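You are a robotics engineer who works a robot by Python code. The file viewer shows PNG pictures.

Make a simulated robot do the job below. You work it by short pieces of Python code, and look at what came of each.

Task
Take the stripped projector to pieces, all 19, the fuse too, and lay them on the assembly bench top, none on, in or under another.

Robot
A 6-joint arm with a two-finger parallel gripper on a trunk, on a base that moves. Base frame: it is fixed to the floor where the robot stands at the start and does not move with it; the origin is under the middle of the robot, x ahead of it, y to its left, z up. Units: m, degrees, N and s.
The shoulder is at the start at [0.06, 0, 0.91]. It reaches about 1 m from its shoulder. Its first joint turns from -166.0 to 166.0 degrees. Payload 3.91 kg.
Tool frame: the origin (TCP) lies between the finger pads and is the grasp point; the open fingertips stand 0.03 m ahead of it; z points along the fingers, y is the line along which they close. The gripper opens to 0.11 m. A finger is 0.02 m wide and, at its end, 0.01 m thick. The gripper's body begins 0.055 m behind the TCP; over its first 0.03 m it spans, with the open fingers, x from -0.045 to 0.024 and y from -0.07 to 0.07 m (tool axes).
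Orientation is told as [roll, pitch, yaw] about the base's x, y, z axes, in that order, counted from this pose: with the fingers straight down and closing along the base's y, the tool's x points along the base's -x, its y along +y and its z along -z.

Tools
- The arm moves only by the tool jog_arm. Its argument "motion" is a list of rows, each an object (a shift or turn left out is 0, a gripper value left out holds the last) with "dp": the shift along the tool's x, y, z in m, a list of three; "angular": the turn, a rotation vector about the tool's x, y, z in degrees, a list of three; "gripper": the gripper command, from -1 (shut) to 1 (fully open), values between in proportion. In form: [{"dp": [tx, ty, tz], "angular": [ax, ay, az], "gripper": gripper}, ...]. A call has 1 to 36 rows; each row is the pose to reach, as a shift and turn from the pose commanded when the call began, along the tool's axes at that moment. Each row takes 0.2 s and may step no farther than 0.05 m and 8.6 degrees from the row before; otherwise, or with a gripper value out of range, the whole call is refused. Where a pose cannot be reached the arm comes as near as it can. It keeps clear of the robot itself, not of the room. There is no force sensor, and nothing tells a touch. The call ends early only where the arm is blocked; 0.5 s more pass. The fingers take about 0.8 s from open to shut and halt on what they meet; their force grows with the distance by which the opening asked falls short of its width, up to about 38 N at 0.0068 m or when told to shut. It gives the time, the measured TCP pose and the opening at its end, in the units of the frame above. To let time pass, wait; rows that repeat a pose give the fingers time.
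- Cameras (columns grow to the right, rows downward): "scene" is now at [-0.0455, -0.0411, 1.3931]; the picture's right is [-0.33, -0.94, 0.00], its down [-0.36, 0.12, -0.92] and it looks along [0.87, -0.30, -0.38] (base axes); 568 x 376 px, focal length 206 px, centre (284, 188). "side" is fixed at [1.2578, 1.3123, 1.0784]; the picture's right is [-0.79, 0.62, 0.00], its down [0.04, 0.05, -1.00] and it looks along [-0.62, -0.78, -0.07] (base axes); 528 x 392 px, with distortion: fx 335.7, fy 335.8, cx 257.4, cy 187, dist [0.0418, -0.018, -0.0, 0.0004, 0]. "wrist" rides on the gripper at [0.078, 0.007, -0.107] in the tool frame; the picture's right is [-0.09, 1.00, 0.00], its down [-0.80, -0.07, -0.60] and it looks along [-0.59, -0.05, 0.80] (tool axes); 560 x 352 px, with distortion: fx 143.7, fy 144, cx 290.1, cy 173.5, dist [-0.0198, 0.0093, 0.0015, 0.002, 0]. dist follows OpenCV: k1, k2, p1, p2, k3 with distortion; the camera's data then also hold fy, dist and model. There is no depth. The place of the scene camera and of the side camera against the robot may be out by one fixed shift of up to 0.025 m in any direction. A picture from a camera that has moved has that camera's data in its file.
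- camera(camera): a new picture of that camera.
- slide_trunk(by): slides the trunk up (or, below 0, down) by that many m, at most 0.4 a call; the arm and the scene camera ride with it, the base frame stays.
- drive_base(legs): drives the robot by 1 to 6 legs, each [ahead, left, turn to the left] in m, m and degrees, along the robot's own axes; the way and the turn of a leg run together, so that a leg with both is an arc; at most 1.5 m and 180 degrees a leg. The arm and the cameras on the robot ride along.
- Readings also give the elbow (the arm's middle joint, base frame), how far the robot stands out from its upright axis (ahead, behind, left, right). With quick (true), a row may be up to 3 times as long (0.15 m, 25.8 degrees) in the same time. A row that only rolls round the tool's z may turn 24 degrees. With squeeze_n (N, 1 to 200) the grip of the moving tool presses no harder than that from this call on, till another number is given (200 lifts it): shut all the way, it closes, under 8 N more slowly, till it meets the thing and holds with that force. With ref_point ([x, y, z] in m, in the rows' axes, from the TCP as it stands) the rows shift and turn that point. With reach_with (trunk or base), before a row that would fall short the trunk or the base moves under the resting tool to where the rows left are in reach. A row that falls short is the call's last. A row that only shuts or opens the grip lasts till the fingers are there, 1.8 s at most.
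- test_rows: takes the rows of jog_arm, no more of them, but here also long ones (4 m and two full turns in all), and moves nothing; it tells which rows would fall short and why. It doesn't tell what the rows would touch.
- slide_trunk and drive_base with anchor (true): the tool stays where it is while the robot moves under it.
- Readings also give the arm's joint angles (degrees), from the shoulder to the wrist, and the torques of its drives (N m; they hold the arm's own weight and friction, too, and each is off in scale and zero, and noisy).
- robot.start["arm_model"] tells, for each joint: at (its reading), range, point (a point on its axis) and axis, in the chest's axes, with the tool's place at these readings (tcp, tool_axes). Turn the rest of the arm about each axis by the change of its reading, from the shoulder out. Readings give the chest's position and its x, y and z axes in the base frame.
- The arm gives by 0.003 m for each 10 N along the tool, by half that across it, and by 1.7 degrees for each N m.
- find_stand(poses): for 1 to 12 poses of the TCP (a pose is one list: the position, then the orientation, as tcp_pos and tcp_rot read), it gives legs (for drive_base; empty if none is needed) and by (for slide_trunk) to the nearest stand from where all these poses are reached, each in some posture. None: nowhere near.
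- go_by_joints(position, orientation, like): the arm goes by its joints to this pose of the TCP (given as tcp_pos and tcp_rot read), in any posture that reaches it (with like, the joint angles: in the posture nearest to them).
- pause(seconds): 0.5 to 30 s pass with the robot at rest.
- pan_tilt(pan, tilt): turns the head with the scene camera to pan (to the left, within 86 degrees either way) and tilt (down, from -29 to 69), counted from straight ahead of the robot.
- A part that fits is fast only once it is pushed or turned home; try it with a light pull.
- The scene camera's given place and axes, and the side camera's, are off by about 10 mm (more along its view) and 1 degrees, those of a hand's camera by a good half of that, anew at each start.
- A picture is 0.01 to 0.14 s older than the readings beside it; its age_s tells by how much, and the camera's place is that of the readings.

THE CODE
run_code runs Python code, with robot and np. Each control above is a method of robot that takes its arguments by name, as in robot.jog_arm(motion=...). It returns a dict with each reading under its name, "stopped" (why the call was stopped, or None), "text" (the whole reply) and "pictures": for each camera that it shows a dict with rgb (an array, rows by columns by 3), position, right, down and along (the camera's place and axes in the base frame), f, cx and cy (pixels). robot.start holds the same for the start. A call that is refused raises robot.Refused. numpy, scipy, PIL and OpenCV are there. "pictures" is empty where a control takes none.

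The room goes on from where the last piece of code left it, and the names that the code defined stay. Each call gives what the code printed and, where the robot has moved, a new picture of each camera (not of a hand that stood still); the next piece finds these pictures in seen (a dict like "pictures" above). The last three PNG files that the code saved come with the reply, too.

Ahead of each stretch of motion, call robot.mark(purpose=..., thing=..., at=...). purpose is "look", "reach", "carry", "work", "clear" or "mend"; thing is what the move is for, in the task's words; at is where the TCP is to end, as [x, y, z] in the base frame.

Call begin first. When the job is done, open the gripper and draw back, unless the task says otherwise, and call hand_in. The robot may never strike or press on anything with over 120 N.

Request:
begin()

```text
The code runs in /workdir/runs/start0.
time_s: 0.0
tcp_pos: [0.6205, 0.2671, 1.1428]
tcp_rot: [-0.1, 0.1, -3.2]
grip_width: 0.1102
joint angles: [-31.5, 44.3, 0.0, 22.4, 0.0, 113.2, 34.8]
joint torques: [-0.81, -24.6, -0.04, -8.49, -0.74, 0.0, -0.27]
elbow: [0.2829, 0.1404, 1.2537]
trunk travel left (down, up): [-0.325, 0.215]
robot x, y, heading: [-0.0014, 0.0025, -0.1]
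stands out: [0.669, 0.28, 0.377, 0.28]
chest position: [-0.0001, 0.0009, 0.9104]
chest axes: [[1.0, 0.0, -0.0014], [0.0, 1.0, -0.001], [0.0014, 0.001, 1.0]]
head pan, tilt: [-19.1, 22.6]
at 0 s; pictures: scene, wrist, side
```

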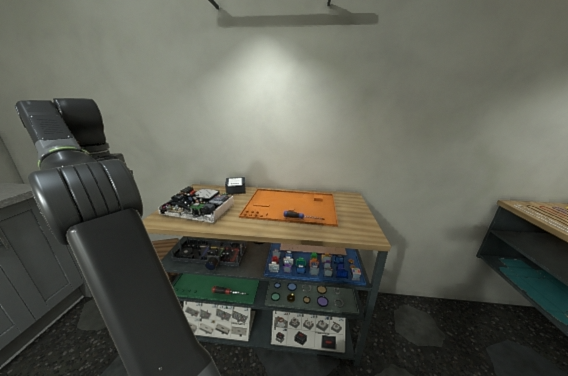

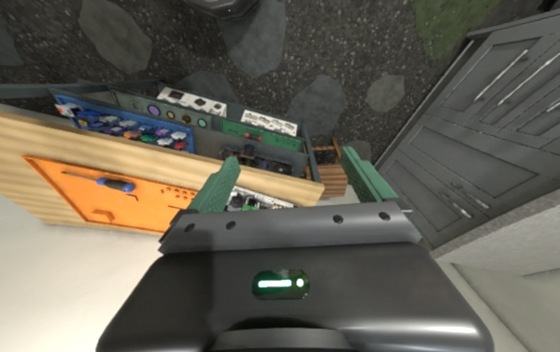

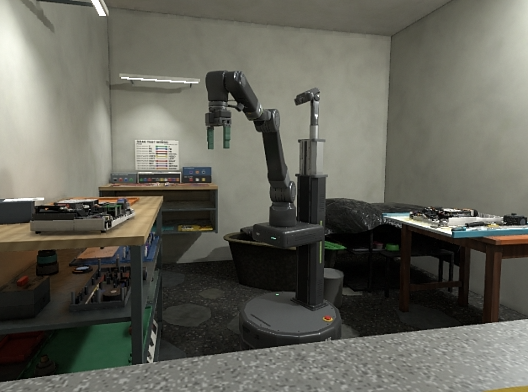

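```python
import numpy as np, cv2, json
from PIL import Image
st=robot.start
for k,v in st.items():
    if k!='pictures': print(k, v)
for c,p in st['pictures'].items():
    print(c,{k:v for k,v in p.items() if k!='rgb'})
def crop(p,box,s,name):
    im=Image.fromarray(p['rgb']).crop(box)
    im=im.resize((im.width*s,im.height*s),Image.LANCZOS); im.save(name)
crop(st['pictures']['scene'],(130,160,400,270),5,'a.png')
crop(st['pictures']['side'],(0,170,200,270),6,'b.png')
crop(st['pictures']['side'],(370,180,528,270),6,'c.png')
```

```text
stopped None
text time_s: 0.0
tcp_pos: [0.6205, 0.2671, 1.1428]
tcp_rot: [-0.1, 0.1, -3.2]
grip_width: 0.1102
joint angles: [-31.5, 44.3, 0.0, 22.4, 0.0, 113.2, 34.8]
joint torques: [-0.81, -24.6, -0.04, -8.49, -0.74, 0.0, -0.27]
elbow: [0.2829, 0.1404, 1.2537]
trunk travel left (down, up): [-0.325, 0.215]
robot x, y, heading: [-0.0014, 0.0025, -0.1]
stands out: [0.669, 0.28, 0.377, 0.28]
chest position: [-0.0001, 0.0009, 0.9104]
chest axes: [[1.0, 0.0, -0.0014], [0.0, 1.0, -0.001], [0.0014, 0.001, 1.0]]
head pan, tilt: [-19.1, 22.6]
time_s 0.0
tcp_pos [0.6205, 0.2671, 1.1428]
tcp_rot [-0.1, 0.1, -3.2]
grip_width 0.1102
joint angles [-31.5, 44.3, 0.0, 22.4, 0.0, 113.2, 34.8]
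joint torques [-0.81, -24.6, -0.04, -8.49, -0.74, 0.0, -0.27]
elbow [0.2829, 0.1404, 1.2537]
trunk travel left (down, up) [-0.325, 0.215]
robot x, y, heading [-0.0014, 0.0025, -0.1]
stands out [0.669, 0.28, 0.377, 0.28]
chest position [-0.0001, 0.0009, 0.9104]
chest axes [[1.0, 0.0, -0.0014], [0.0, 1.0, -0.001], [0.0014, 0.001, 1.0]]
head pan, tilt [-19.1, 22.6]
arm_model {'at': [-31.55, 44.33, 0.0, 22.42, -0.01, 113.23, 34.75], 'range': [[-164.0, 164.0], [-84.0, 118.0], [0.0, 0.0], [2.0, 152.0], [-164.0, 164.0], [-115.0, 115.0], [-172.0, 172.0]], 'point': [[0.059, -0.0008, -0.1798], [0.0587, -0.001, 0.0002], [0.1354, 0.0461, 0.0926], [0.2839, 0.1372, 0.3432], [0.3909, 0.2029, 0.3429], [0.6165, 0.265, 0.44], [0.6166, 0.2651, 0.37]], 'axis': [[0.0014, 0.001, -1.0], [-0.5232, 0.8522, 0.0002], [0.0, 0.0, 0.0], [-0.5232, 0.8522, 0.0002], [0.7824, 0.4803, 0.3963], [-0.5232, 0.8522, -0.0001], [0.0018, 0.001, -1.0]], 'slides': [False, False, False, False, False, False, False], 'tcp': [0.6169, 0.2652, 0.235], 'tool_axes': [[-0.9984, 0.056, -0.0018], [0.056, 0.9984, 0.0011], [0.0018, 0.001, -1.0]]}
scene {'position': array([-0.0455, -0.0411,  1.3931]), 'right': array([-0.3278, -0.9447,  0.0014]), 'down': array([-0.3636,  0.1248, -0.9231]), 'along': array([ 0.872 , -0.3031, -0.3845]), 'f': 206.5, 'cx': 284.0, 'cy': 188.0, 'age_s': 0.039}
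wrist {'position': array([0.5434, 0.2769, 1.2497]), 'right': array([ 0.1422,  0.9898, -0.0011]), 'down': array([ 0.7964, -0.1138,  0.594 ]), 'along': array([ 0.5878, -0.0853, -0.8046]), 'f': 143.7, 'cx': 290.1, 'cy': 173.5, 'fy': 144.0, 'dist': array([-0.0198,  0.0093,  0.0015,  0.002 ,  0.    ]), 'model': 'radial', 'age_s': 0.043}
side {'position': array([1.2578, 1.3123, 1.0784]), 'right': array([-0.7853,  0.6191,  0.    ]), 'down': array([ 0.0432,  0.0548, -0.9976]), 'along': array([-0.6176, -0.7834, -0.0698]), 'f': 335.7, 'cx': 257.4, 'cy': 187.0, 'fy': 335.8, 'dist': array([ 0.0418, -0.018 , -0.    ,  0.0004,  0.    ]), 'model': 'radial', 'age_s': 0.076}
at 0 s; pictures: a.png, b.png, c.png
```

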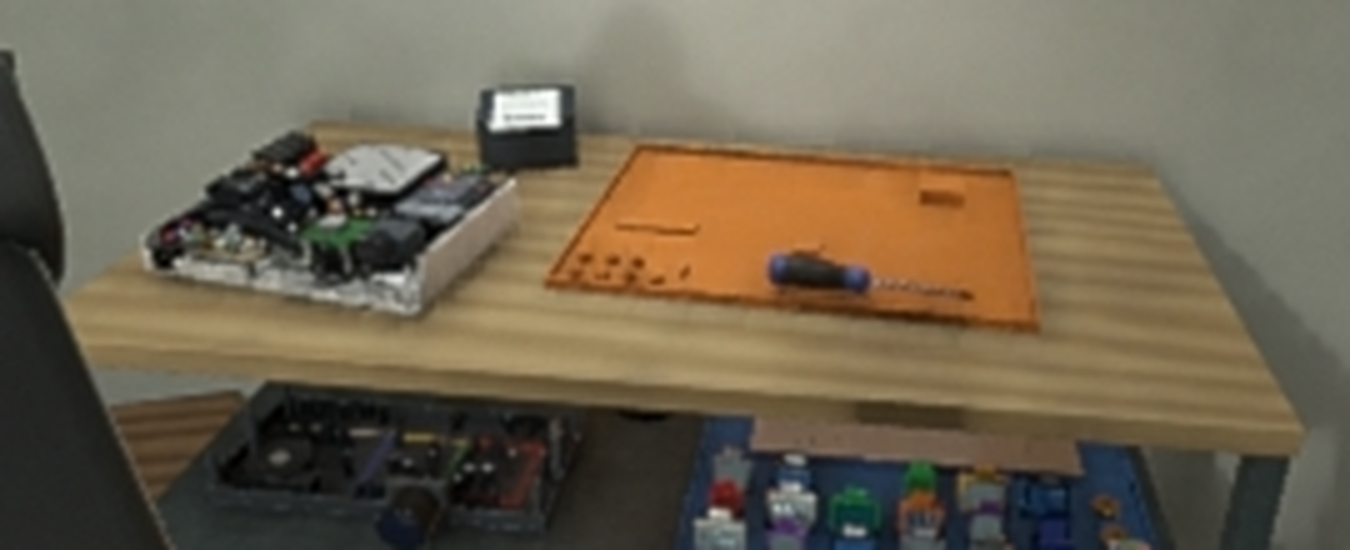

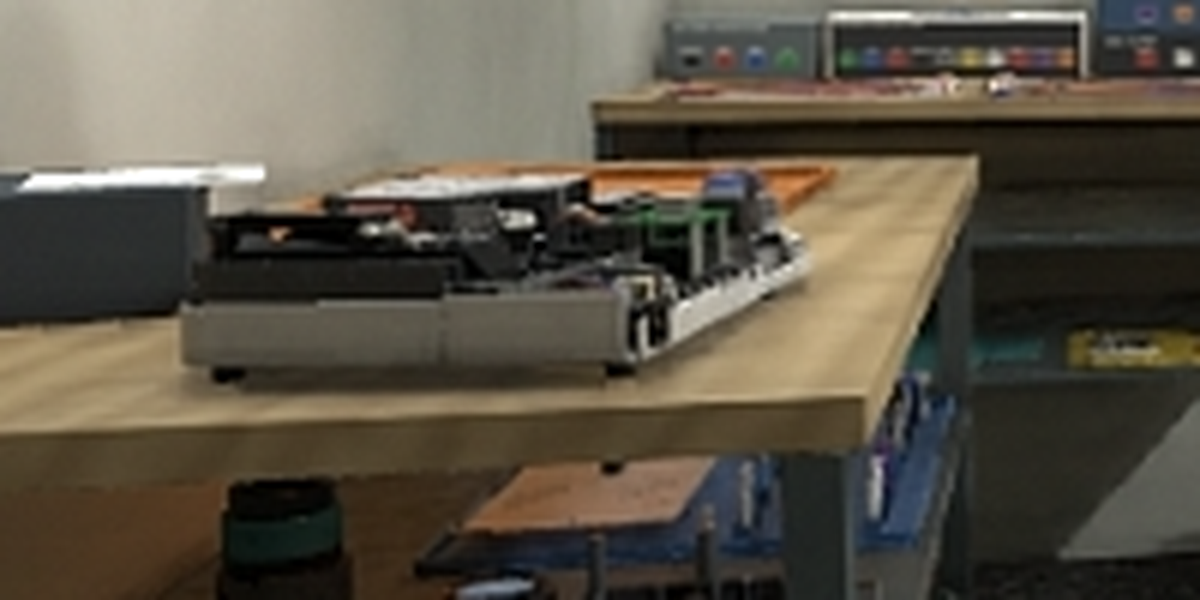

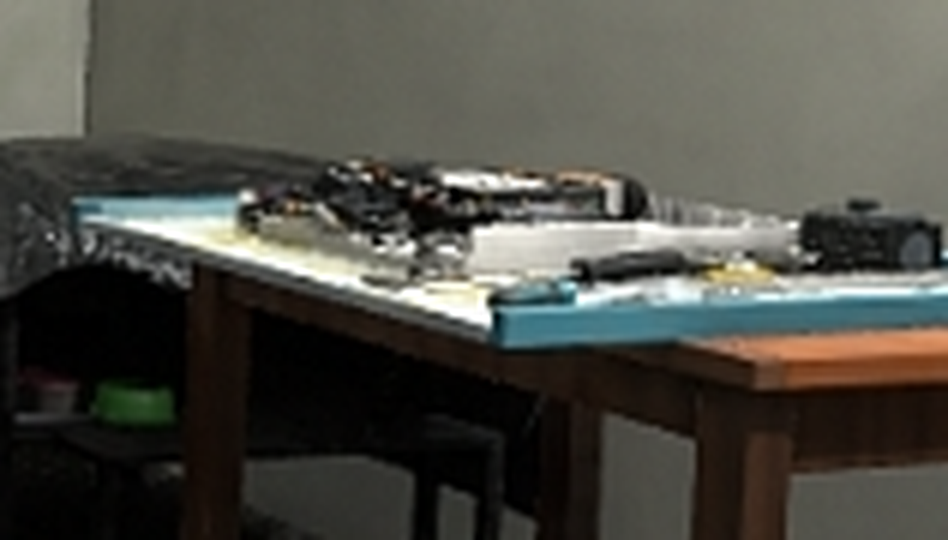

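```python
from scipy.spatial.transform import Rotation as Rot
def K(p):
    return np.array([[p['f'],0,p['cx']],[0,p.get('fy',p['f']),p['cy']],[0,0,1.]])
def D(p): return np.array(p.get('dist',np.zeros(5)),float)
def Rc(p):
    R=np.array([p['right'],p['down'],p['along']],float).T
    u,s,vt=np.linalg.svd(R); return u@vt
def ray(p,uv):
    n=cv2.undistortPointsIter(np.array([[uv]],float),K(p),D(p),None,None,(3,50,1e-9))[0,0]
    d=Rc(p)@np.array([n[0],n[1],1.]); return d/np.linalg.norm(d)
def onz(p,uv,z):
    d=ray(p,uv); o=np.array(p['position']); return o+d*(z-o[2])/d[2]
def proj(p,X):
    X=np.atleast_2d(np.array(X,float)); c=(X-np.array(p['position']))@Rc(p)
    return cv2.projectPoints(c,np.zeros(3),np.zeros(3),K(p),D(p))[0][:,0]
def tri(obs):
    A=np.zeros((3,3));b=np.zeros(3)
    for p,uv in obs:
        d=ray(p,uv);M=np.eye(3)-np.outer(d,d);A+=M;b+=M@np.array(p['position'])
    X=np.linalg.solve(A,b)
    return X,[np.round(proj(p,X)[0]-uv,1) for p,uv in obs]
np.set_printoptions(precision=4,suppress=True,linewidth=160)
S=st['pictures']['scene'];Sd=st['pictures']['side'];W=st['pictures']['wrist']
print(tri([(S,(390.1,245.9)),(Sd,(162.3,195.7))]))
print(tri([(W,(325,185)),(Sd,(143.8,235.8))]))
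print(tri([(S,(130+820/5,160+270/5)),(Sd,(730/6,170+190/6)),(W,(116,184))]))
for z in (0.85,0.88,0.9):
    print(z,[onz(S,u,z) for u in [(390.1,245.9),(361,193),(192,183.5)]],onz(Sd,(143.8,235.8),z))
```

```text
(array([ 0.444 , -0.6524,  0.8776]), [array([-0. , -1.4]), array([0.6, 0.7])])
(array([0.9087, 0.3487, 0.8615]), [array([-0.8,  2.9]), array([3.3, 2. ])])
(array([ 0.7698, -0.3698,  0.8873]), [array([-1.3,  0.6]), array([-0.4,  1.3]), array([-5.1,  1.3])])
0.85 [array([ 0.4629, -0.678 ,  0.85  ]), array([ 0.9449, -0.9131,  0.85  ]), array([1.4812, 0.1301, 0.85  ])] [0.8876 0.2623 0.85  ]
0.88 [array([ 0.4349, -0.6428,  0.88  ]), array([ 0.8902, -0.865 ,  0.88  ]), array([1.3968, 0.1207, 0.88  ])] [0.9363 0.4002 0.88  ]
0.9 [array([ 0.4161, -0.6193,  0.9   ]), array([ 0.8537, -0.8328,  0.9   ]), array([1.3406, 0.1144, 0.9   ])] [0.9687 0.4922 0.9   ]
at 0 s; pictures: none, as the robot has not moved
```

```python
zb=0.872
A=onz(S,(390.1,245.9),zb); B=onz(S,(146,228.5),zb); C=onz(S,(361,193),zb); Dd=onz(S,(192,183.5),zb)
print(A,B,C,Dd)
e=(B-A)/np.linalg.norm(B-A); n=np.array([e[1],-e[0],0]); print(e,n,np.degrees(np.arctan2(n[1],n[0])))
def bf(X): return np.array([(X-A)@n,(X-A)@e])
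for nm,uv,z in [('C',(361,193),zb),('D',(192,183.5),zb),('pFL',(158.5,213),zb+.01),('pFR',(212.5,222.5),zb+.01),('pBR',(233,202.5),zb+.01),
  ('mFL',(238.5,217),zb),('mFR',(337.5,225.5),zb),('mBR',(332.5,194),zb),('mBL',(257,189),zb),('boxL',(226,193),zb),('boxR',(245,193),zb)]:
    X=onz(S,uv,z);print(nm,X,bf(X))
print(bf(np.array([0,0,zb])),bf(np.array([0.9087,0.3487,zb])))
crop(S,(145,170,255,230),12,'a.png')
crop(W,(200,160,340,220),9,'b.png')
```

```text
[ 0.4423 -0.6522  0.872 ] [0.8926 0.2834 0.872 ] [ 0.9048 -0.8778  0.872 ] [1.4193 0.1232 0.872 ]
[0.4336 0.9011 0.    ] [ 0.9011 -0.4336  0.    ] -25.6987941986324
C [ 0.9048 -0.8778  0.872 ] [ 0.5145 -0.0028]
D [1.4193 0.1232 0.872 ] [0.5441 1.1223]
pFL [1.0107 0.2532 0.882 ] [0.1195 1.0622]
pFR [0.8311 0.0014 0.882 ] [0.0668 0.7575]
pBR [ 1.0087 -0.1105  0.882 ] [0.2754 0.7337]
mFL [ 0.8592 -0.1195  0.872 ] [0.1447 0.6607]
mFR [ 0.6355 -0.5371  0.872 ] [0.1241 0.1874]
mBR [ 0.9491 -0.7022  0.872 ] [0.4784 0.1747]
mBL [ 1.1773 -0.2808  0.872 ] [0.5012 0.6533]
boxL [ 1.1769 -0.0855  0.872 ] [0.4162 0.8291]
boxR [ 1.1387 -0.1968  0.872 ] [0.43   0.7123]
[-0.6814  0.3958] [-0.0138  1.1041]
at 0 s; pictures: a.png, b.png
```

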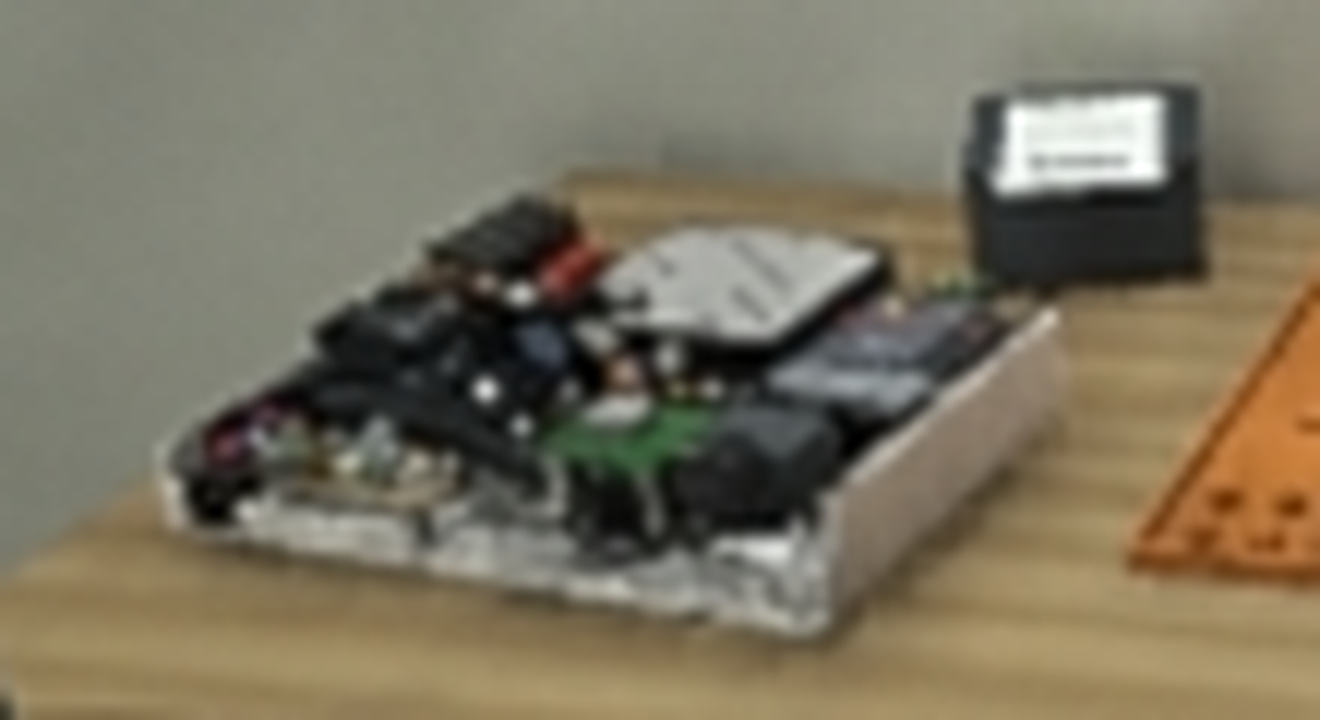

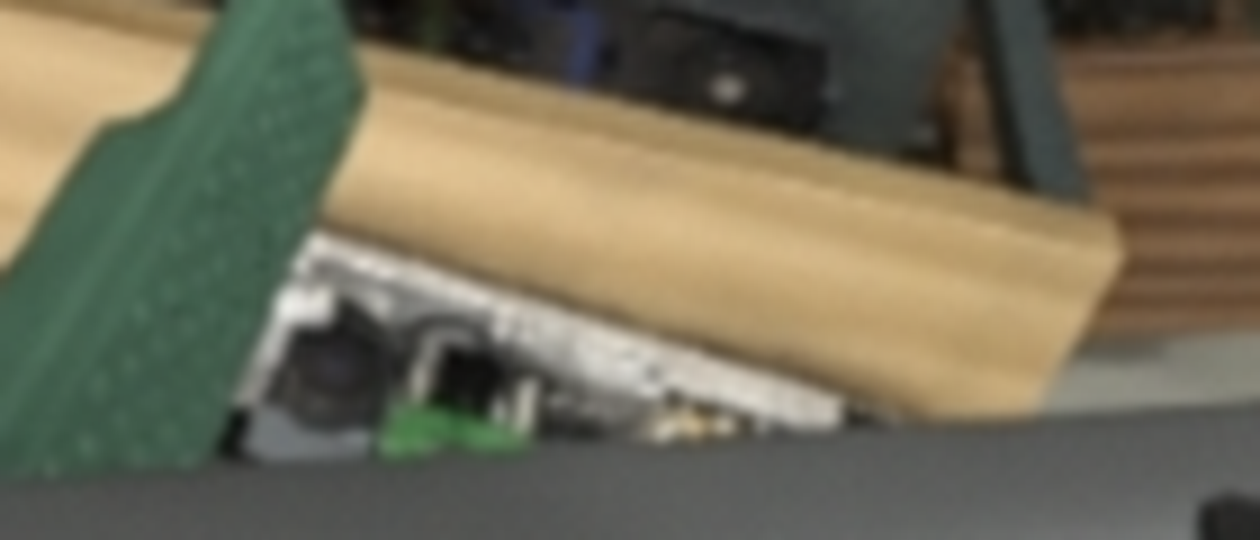

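```python
tgt=A+n*(-0.36)+e*0.70
th=np.radians(-25.4); d=tgt[:2]-np.array([-0.0014,0.0025])
c,s=np.cos(-th/2),np.sin(-th/2); leg=np.array([[c,-s],[s,c]])@d*(th/2)/np.sin(th/2)
print(tgt,leg)
robot.mark(purpose="reach",thing="stripped projector",at=[1.09,0.11,1.143])
r=robot.drive_base(legs=[[float(leg[0]),float(leg[1]),-25.4]]);print(r['text'])
r=robot.pan_tilt(pan=0,tilt=42);print(r['text'])
```

```text
[0.4215 0.1347 0.872 ] [0.3867 0.2238]
time_s: 3.0
tcp_pos: [1.1003, 0.105, 1.1429]
tcp_rot: [-0.1, 0.1, -28.3]
grip_width: 0.1102
joint angles: [-31.6, 44.5, 0.0, 22.2, 0.0, 113.4, 34.8]
joint torques: [-0.54, -24.8, -0.09, -8.48, -0.74, 0.03, -0.26]
elbow: [0.7437, 0.129, 1.2521]
trunk travel left (down, up): [-0.325, 0.215]
robot x, y, heading: [0.4226, 0.1276, -25.4]
stands out: [0.67, 0.28, 0.377, 0.28]
chest position: [0.4248, 0.1267, 0.91]
chest axes: [[0.9052, -0.4251, -0.0015], [0.4251, 0.9052, -0.0011], [0.0018, 0.0004, 1.0]]
head pan, tilt: [-19.1, 22.6]
time_s: 4.2
tcp_pos: [1.1001, 0.1051, 1.1432]
tcp_rot: [-0.1, 0.1, -28.3]
grip_width: 0.1102
joint angles: [-31.6, 44.5, 0.0, 22.2, 0.0, 113.4, 34.7]
joint torques: [-0.61, -24.78, -0.05, -8.66, -0.75, -0.02, -0.25]
elbow: [0.7437, 0.129, 1.2521]
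trunk travel left (down, up): [-0.325, 0.215]
robot x, y, heading: [0.4226, 0.1276, -25.4]
stands out: [0.67, 0.28, 0.377, 0.28]
chest position: [0.4248, 0.1268, 0.91]
chest axes: [[0.9052, -0.425, -0.0014], [0.425, 0.9052, -0.0011], [0.0017, 0.0004, 1.0]]
head pan, tilt: [-0.1, 41.9]
at 4 s; pictures: scene, wrist, side
```

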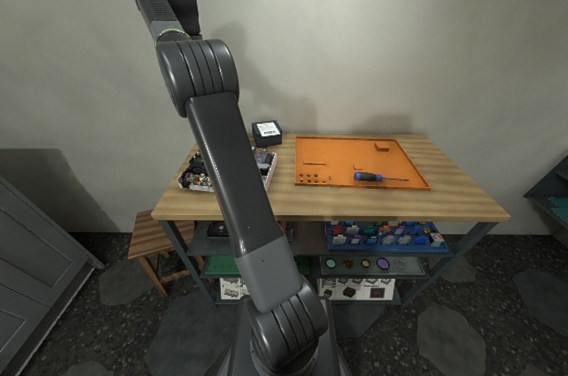

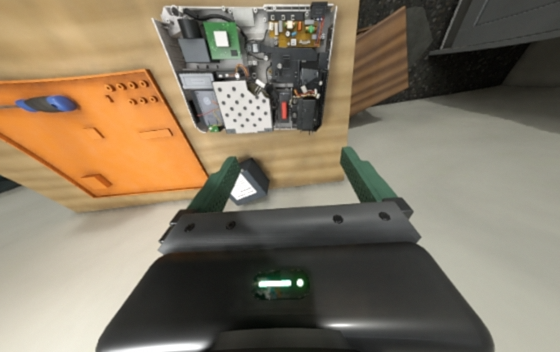

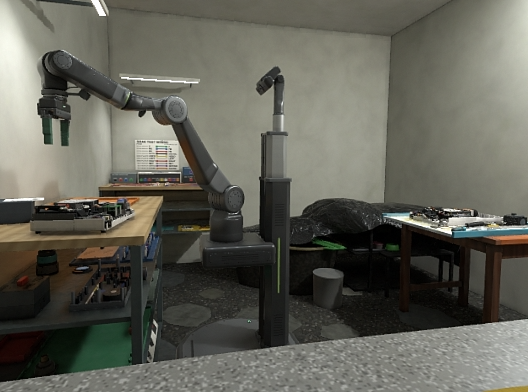

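```python
LOG=[]
def keep(tag,pics=None):
    pics=pics or seen
    LOG.append((tag,{k:dict(v) for k,v in pics.items()})); return len(LOG)-1
keep('start',st['pictures']);keep('stand')
W1=seen['wrist'];S1=seen['scene']
crop(W1,(145,0,345,140),7,'a.png')
crop(S1,(160,110,440,230),5,'b.png')
crop(W1,(0,55,280,215),5,'c.png')
print({k:v for k,v in W1.items() if k!='rgb'})
```

```text
{'position': array([1.0347, 0.1476, 1.25  ]), 'right': array([ 0.55  ,  0.8352, -0.0019]), 'down': array([ 0.6721, -0.4413,  0.5944]), 'along': array([ 0.4957, -0.3282, -0.8041]), 'f': 143.7, 'cx': 290.1, 'cy': 173.5, 'fy': 144.0, 'dist': array([-0.0198,  0.0093,  0.0015,  0.002 ,  0.    ]), 'model': 'radial', 'age_s': 0.045}
at 4 s; pictures: a.png, b.png, c.png
```

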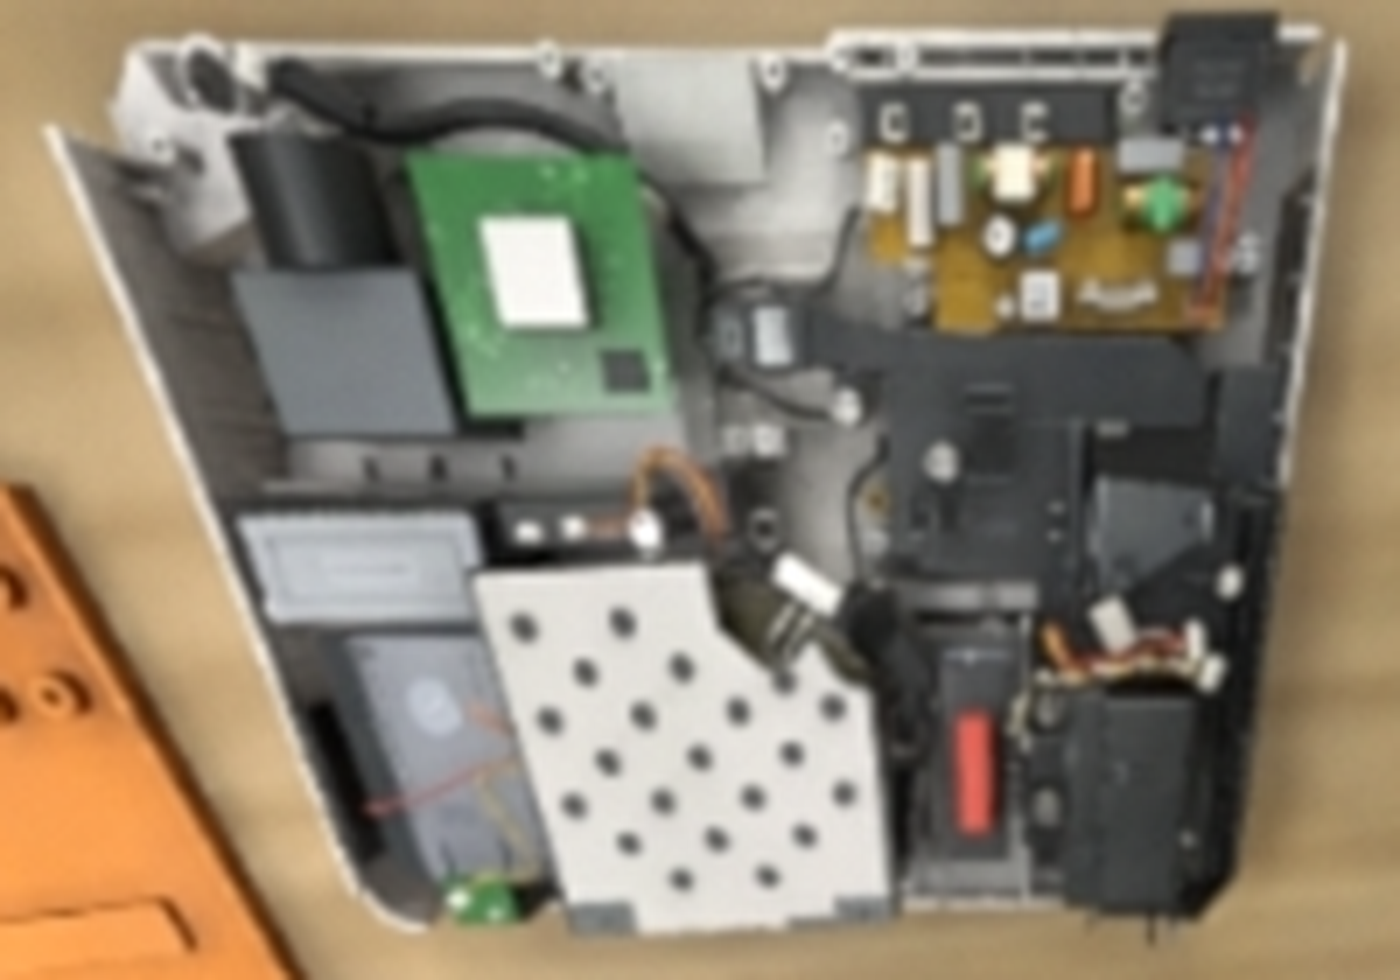

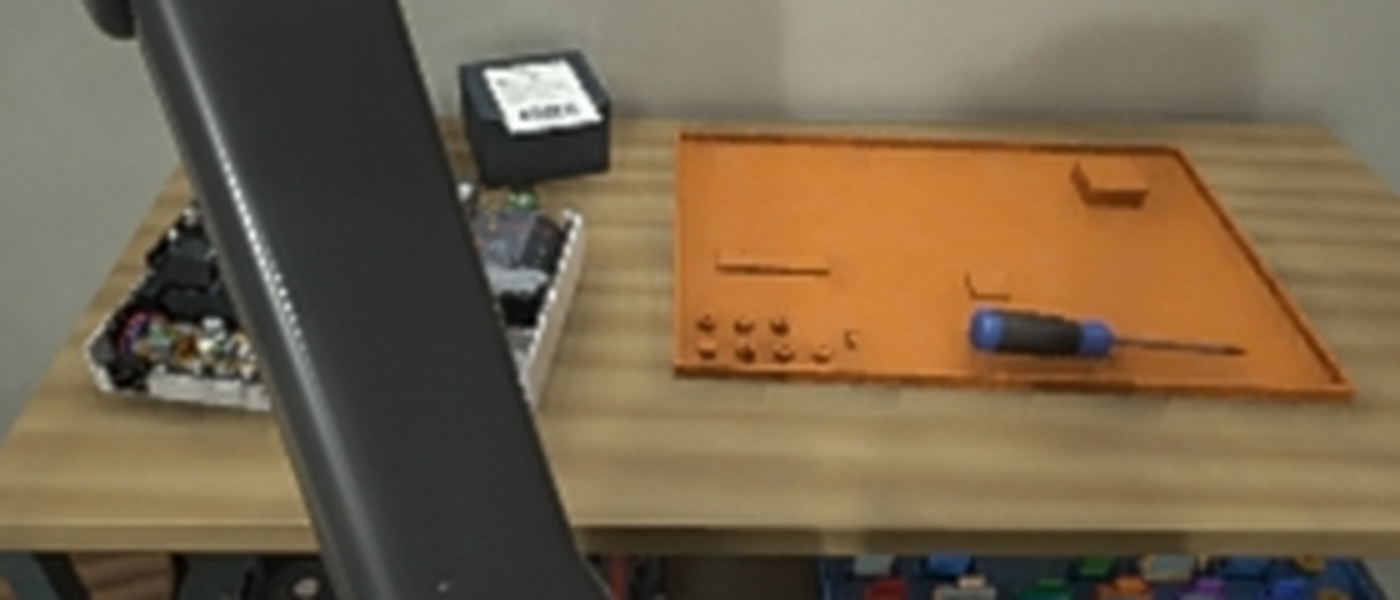

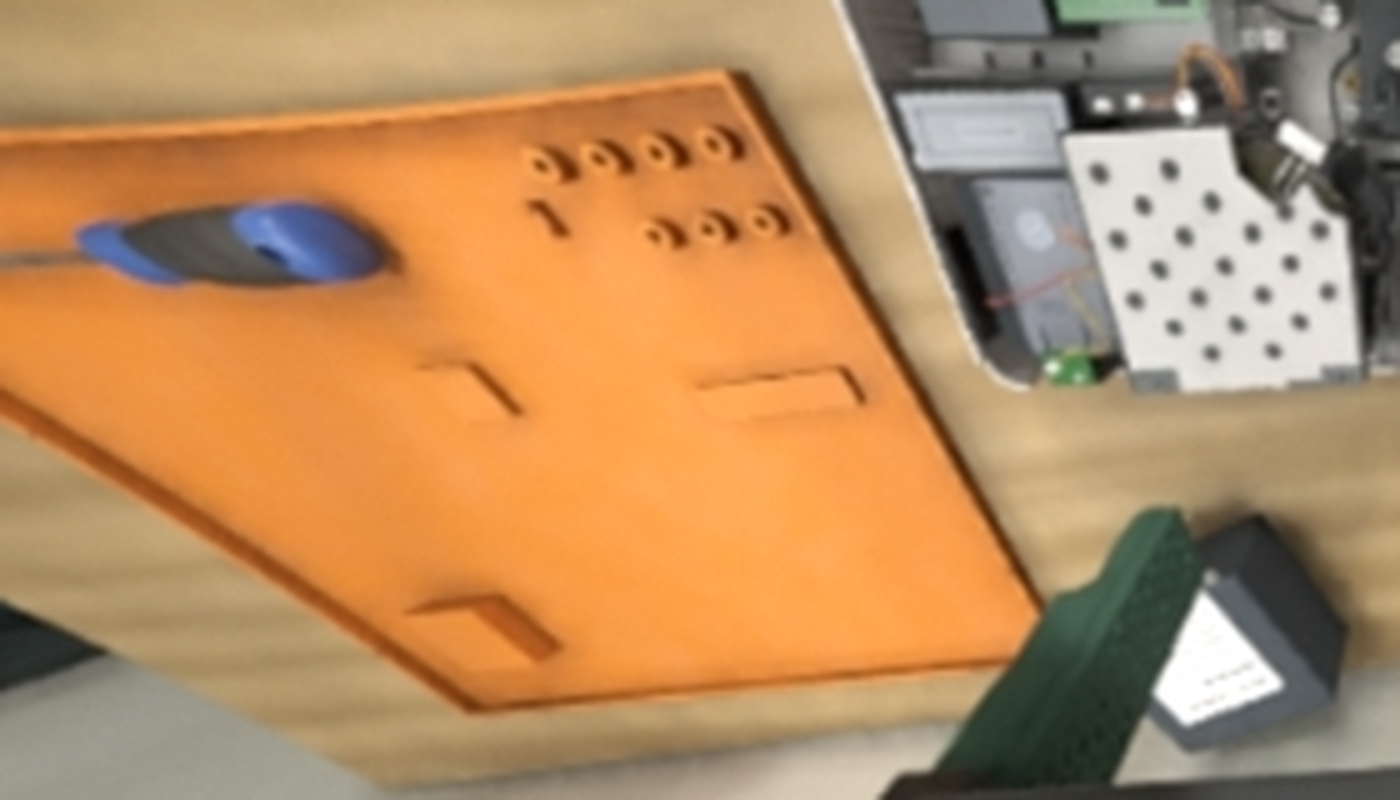

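```python
print(tri([(W1,(145+130/7,45/7)),(S1,(160+530/5,110+400/5))]))
for nm,o in [('matFL',[(W1,(728/5,55+70/5)),(S1,(160+675/5,110+368/5))]),
 ('matBR',[(W1,(470/5,55+712/5)),(S1,(160+1180/5,110+147/5))]),
 ('sock1',[(W1,(715/5,55+143/5)),(S1,(160+707/5,110+345/5))]),
 ('ir',[(W1,(145+483/7,900/7)),(S1,(160+522/5,110+200/5))]),
 ]:
    print(nm,tri([(p,(u[0]-.5,u[1]-.5)) for p,u in o]))
a=onz(W1,(145+250/7,45/7),0.90);b=onz(W1,(145+820/7,55/7),0.90);print(a,b,np.degrees(np.arctan2(*(b-a)[1::-1]))-90)
a=onz(W1,(145+50/7,130/7),0.92);b=onz(W1,(145+355/7,890/7),0.92);print(a,b,np.degrees(np.arctan2(*(b-a)[1::-1])))
a=onz(W1,(145+1342/7,45/7),0.92);b=onz(W1,(145+1283/7,480/7),0.92);print(a,b,np.degrees(np.arctan2(*(b-a)[1::-1])))
print(robot.jog_arm.__doc__)
```

```text
(array([0.8474, 0.0036, 0.8943]), [array([-5.1,  4.7]), array([-3. ,  1.9])])
matFL (array([ 0.862 , -0.1169,  0.8733]), [array([-1.4,  1.1]), array([-0.8,  0.7])])
matBR (array([ 0.9493, -0.7036,  0.8675]), [array([-1. ,  0.8]), array([-0.4,  0.7])])
sock1 (array([ 0.8726, -0.1485,  0.8753]), [array([-1.4,  1.1]), array([-0.7,  0.8])])
ir (array([ 1.0301, -0.0671,  0.9282]), [array([-2.2,  2. ]), array([-1.3,  1.2])])
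[0.8671 0.0415 0.9   ] [0.9413 0.1524 0.9   ] -33.77630760918552
[ 0.8595 -0.0027  0.92  ] [ 1.0049 -0.0974  0.92  ] -33.054938681339586
[1.0093 0.249  0.92  ] [1.0738 0.206  0.92  ] -33.66056935129495
None
at 4 s; pictures: none, as the robot has not moved
```

```python
from scipy.spatial.transform import Slerp
R0=np.diag([-1.,1,-1])
PY=-33.6; PO=np.array([0.845,0.008,0]); RP=Rot.from_euler('z',PY,degrees=True).as_matrix()
def P2B(p): return PO+np.array(p,float)@RP.T
def B2P(b): return (np.array(b,float)-PO)@RP
def rpy2R(rpy): return Rot.from_euler('xyz',rpy,degrees=True).as_matrix()@R0
def R2rpy(R): return Rot.from_matrix(R@R0.T).as_euler('xyz',degrees=True)
def TR(yaw=0,pitch=0,roll=0):  # tool orientation, yaw counted from the projector's axes
    return Rot.from_euler('ZYX',[PY+yaw,pitch,roll],degrees=True).as_matrix()@R0
class G: pass
g=G(); g.pos=np.array(r['tcp_pos']); g.R=rpy2R(r['tcp_rot']); g.grip=1.0; g.r=r
def w2g(w): return float(np.clip(w/0.11*2-1,-1,1))
def send(poses,**kw):
    out=None
    for i in range(0,len(poses),36):
        ch=poses[i:i+36]; rows=[]
        for p,R,gr in ch:
            rows.append({'dp':[float(x) for x in g.R.T@(p-g.pos)],'angular':[float(x) for x in Rot.from_matrix(g.R.T@R).as_rotvec(degrees=True)],'gripper':float(gr)})
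        out=robot.jog_arm(motion=rows,**kw); g.r=out
        g.pos,g.R,g.grip=ch[-1][0].copy(),ch[-1][1].copy(),ch[-1][2]
        if out['stopped']:
            print('STOPPED',out['text']); g.pos=np.array(out['tcp_pos']); g.R=rpy2R(out['tcp_rot']); break
    return out
def seg(p0,R0_,g0,p1,R1,g1,step=0.04,astep=8):
    ang=np.degrees(Rot.from_matrix(R0_.T@R1).magnitude())
    n_=max(1,int(np.ceil(max(np.linalg.norm(p1-p0)/step,ang/astep)-1e-9)))
    sl=Slerp([0,1],Rot.from_matrix([R0_,R1]))
    return [(p0+(p1-p0)*k/n_,sl(k/n_).as_matrix(),g0+(g1-g0)*k/n_) for k in range(1,n_+1)]
def plan(wps):
    p,R,gr=g.pos,g.R,g.grip; poses=[]
    for w in wps:
        p1=P2B(w['p']) if 'p' in w else p; R1=w.get('R',R); g1=w2g(w['w']) if 'w' in w else gr
        poses+=seg(p,R,gr,p1,R1,g1,w.get('step',0.04),w.get('astep',8)); p,R,gr=p1,R1,g1
    return poses
def stat(o=None):
    o=o or g.r
    print('t',o['time_s'],'P',B2P(o['tcp_pos']),'cmd',B2P(g.pos),'rot',o['tcp_rot'],'w',o['grip_width'],'tq',o['joint torques'],'j',o['joint angles'])
def go(*wps,**kw):
    o=send(plan(wps),**kw); stat(o); return o
def mark(purpose,thing,p): robot.mark(purpose=purpose,thing=thing,at=[round(float(x),4) for x in P2B(p)])
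V={}
def snap(name,cam='wrist'):
    o=robot.camera(camera=cam); p=dict(o['pictures'][cam]); p['tcp']=np.array(o.get('tcp_pos',g.r['tcp_pos'])); p['rot']=o.get('tcp_rot',g.r['tcp_rot']); p['w']=o.get('grip_width',g.r['grip_width']); V[name]=p; return p
W1=dict(W1);W1['tcp']=np.array(r['tcp_pos']);W1['rot']=r['tcp_rot'];V['w1']=W1
print(B2P(g.pos))
mark('look','stripped projector',[0.19,0.21,1.02])
go({'p':[0.19,0.21,1.02],'R':TR()})
p=snap('w2'); crop(p,(100,0,400,180),5,'a.png')
```

```text
[0.1587 0.222  1.1432]
t 6.1 P [0.1873 0.209  1.0235] cmd [0.19 0.21 1.02] rot [-0.2, 0.2, -33.6] w 0.1102 tq [-1.08, -25.49, -0.16, -8.44, -0.8, -0.04, -0.22] j [-28.9, 45.4, 0.0, 39.6, 0.0, 95.1, 37.2]
at 6 s; pictures: scene, wrist, side, a.png
```

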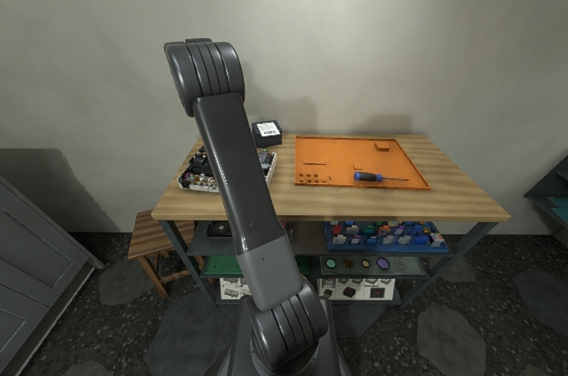

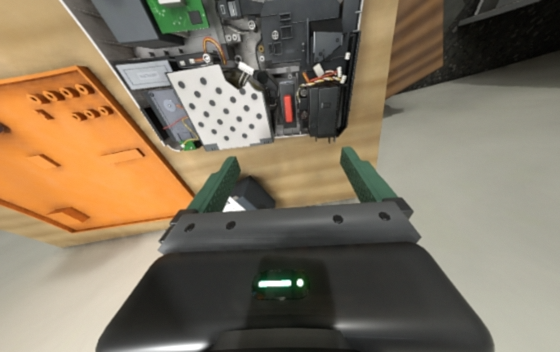

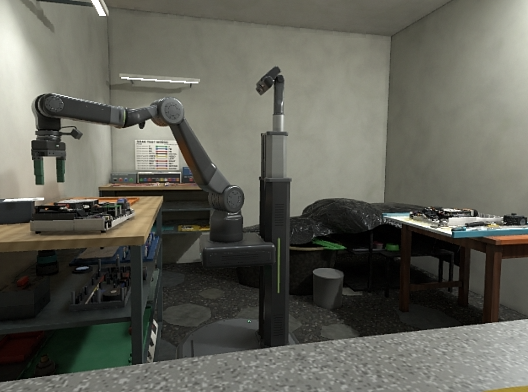

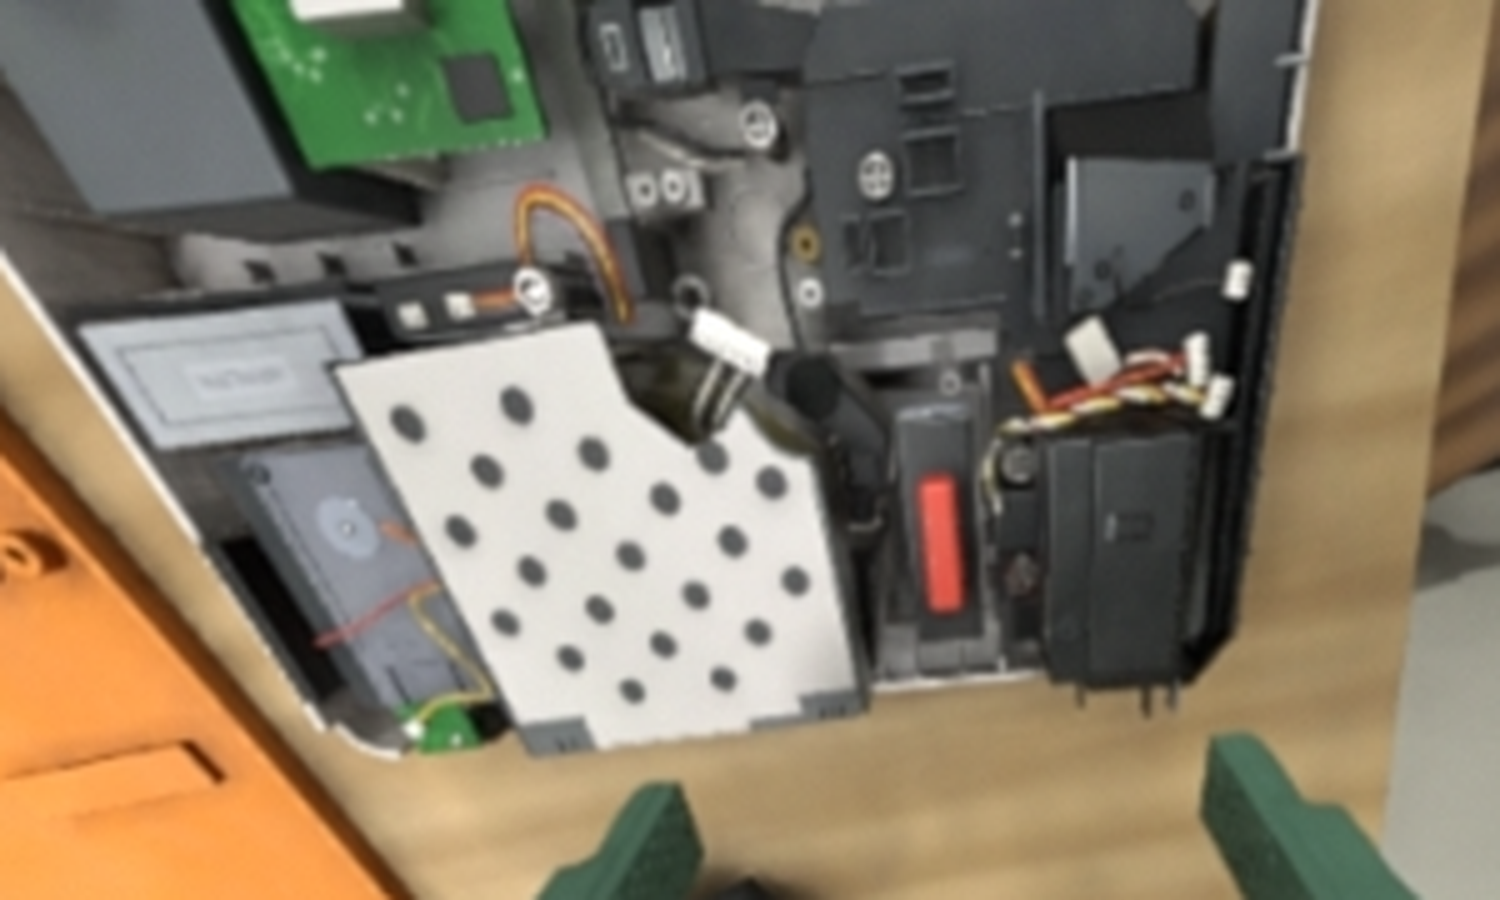

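```python
o=robot.camera(camera='wrist');print(o['text']);print(o.keys()); print(B2P(V['w2']['tcp']),V['w2']['position'],o['pictures']['wrist']['position'],seen['wrist']['position'])
p=snap('w2b')
print(np.abs(p['rgb'].astype(float)-V['w2']['rgb']).mean())
def show(p,box,s,name,gam=0.7):
    im=p['rgb'] if isinstance(p,dict) else p
    x0,y0,x1,y1=box
    im=im[y0:y1,x0:x1].astype(np.float32)/255
    im=cv2.resize(im,None,fx=s,fy=s,interpolation=cv2.INTER_CUBIC)
    im=(np.clip(im,0,1)**gam*255).astype(np.uint8).copy()
    stp=10 if (x1-x0)<=160 else 20
    for x in range(int(np.ceil(x0/stp))*stp,x1,stp):
        X=int((x-x0+.5)*s);cv2.line(im,(X,0),(X,8),(255,0,255),1);cv2.putText(im,str(x),(X-12,20),0,0.4,(255,0,255),1)
    for y in range(int(np.ceil(y0/stp))*stp,y1,stp):
        Y=int((y-y0+.5)*s);cv2.line(im,(0,Y),(8,Y),(255,0,255),1);cv2.putText(im,str(y),(10,Y+4),0,0.4,(255,0,255),1)
    Image.fromarray(im).save(name)
show(p,(230,0,370,145),8,'a.png',0.6)
show(p,(110,0,260,155),8,'b.png',0.7)
show(seen['side'],(15,150,155,245),10,'c.png')
```

```text
taken
dict_keys(['stopped', 'text', 'taken', 'pictures'])
[0.1873 0.209  1.0235] [1.0566 0.1268 1.13  ] [1.0566 0.1268 1.13  ] [1.0566 0.1268 1.13  ]
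1.557232481060606
at 6 s; pictures: a.png, b.png, c.png
```

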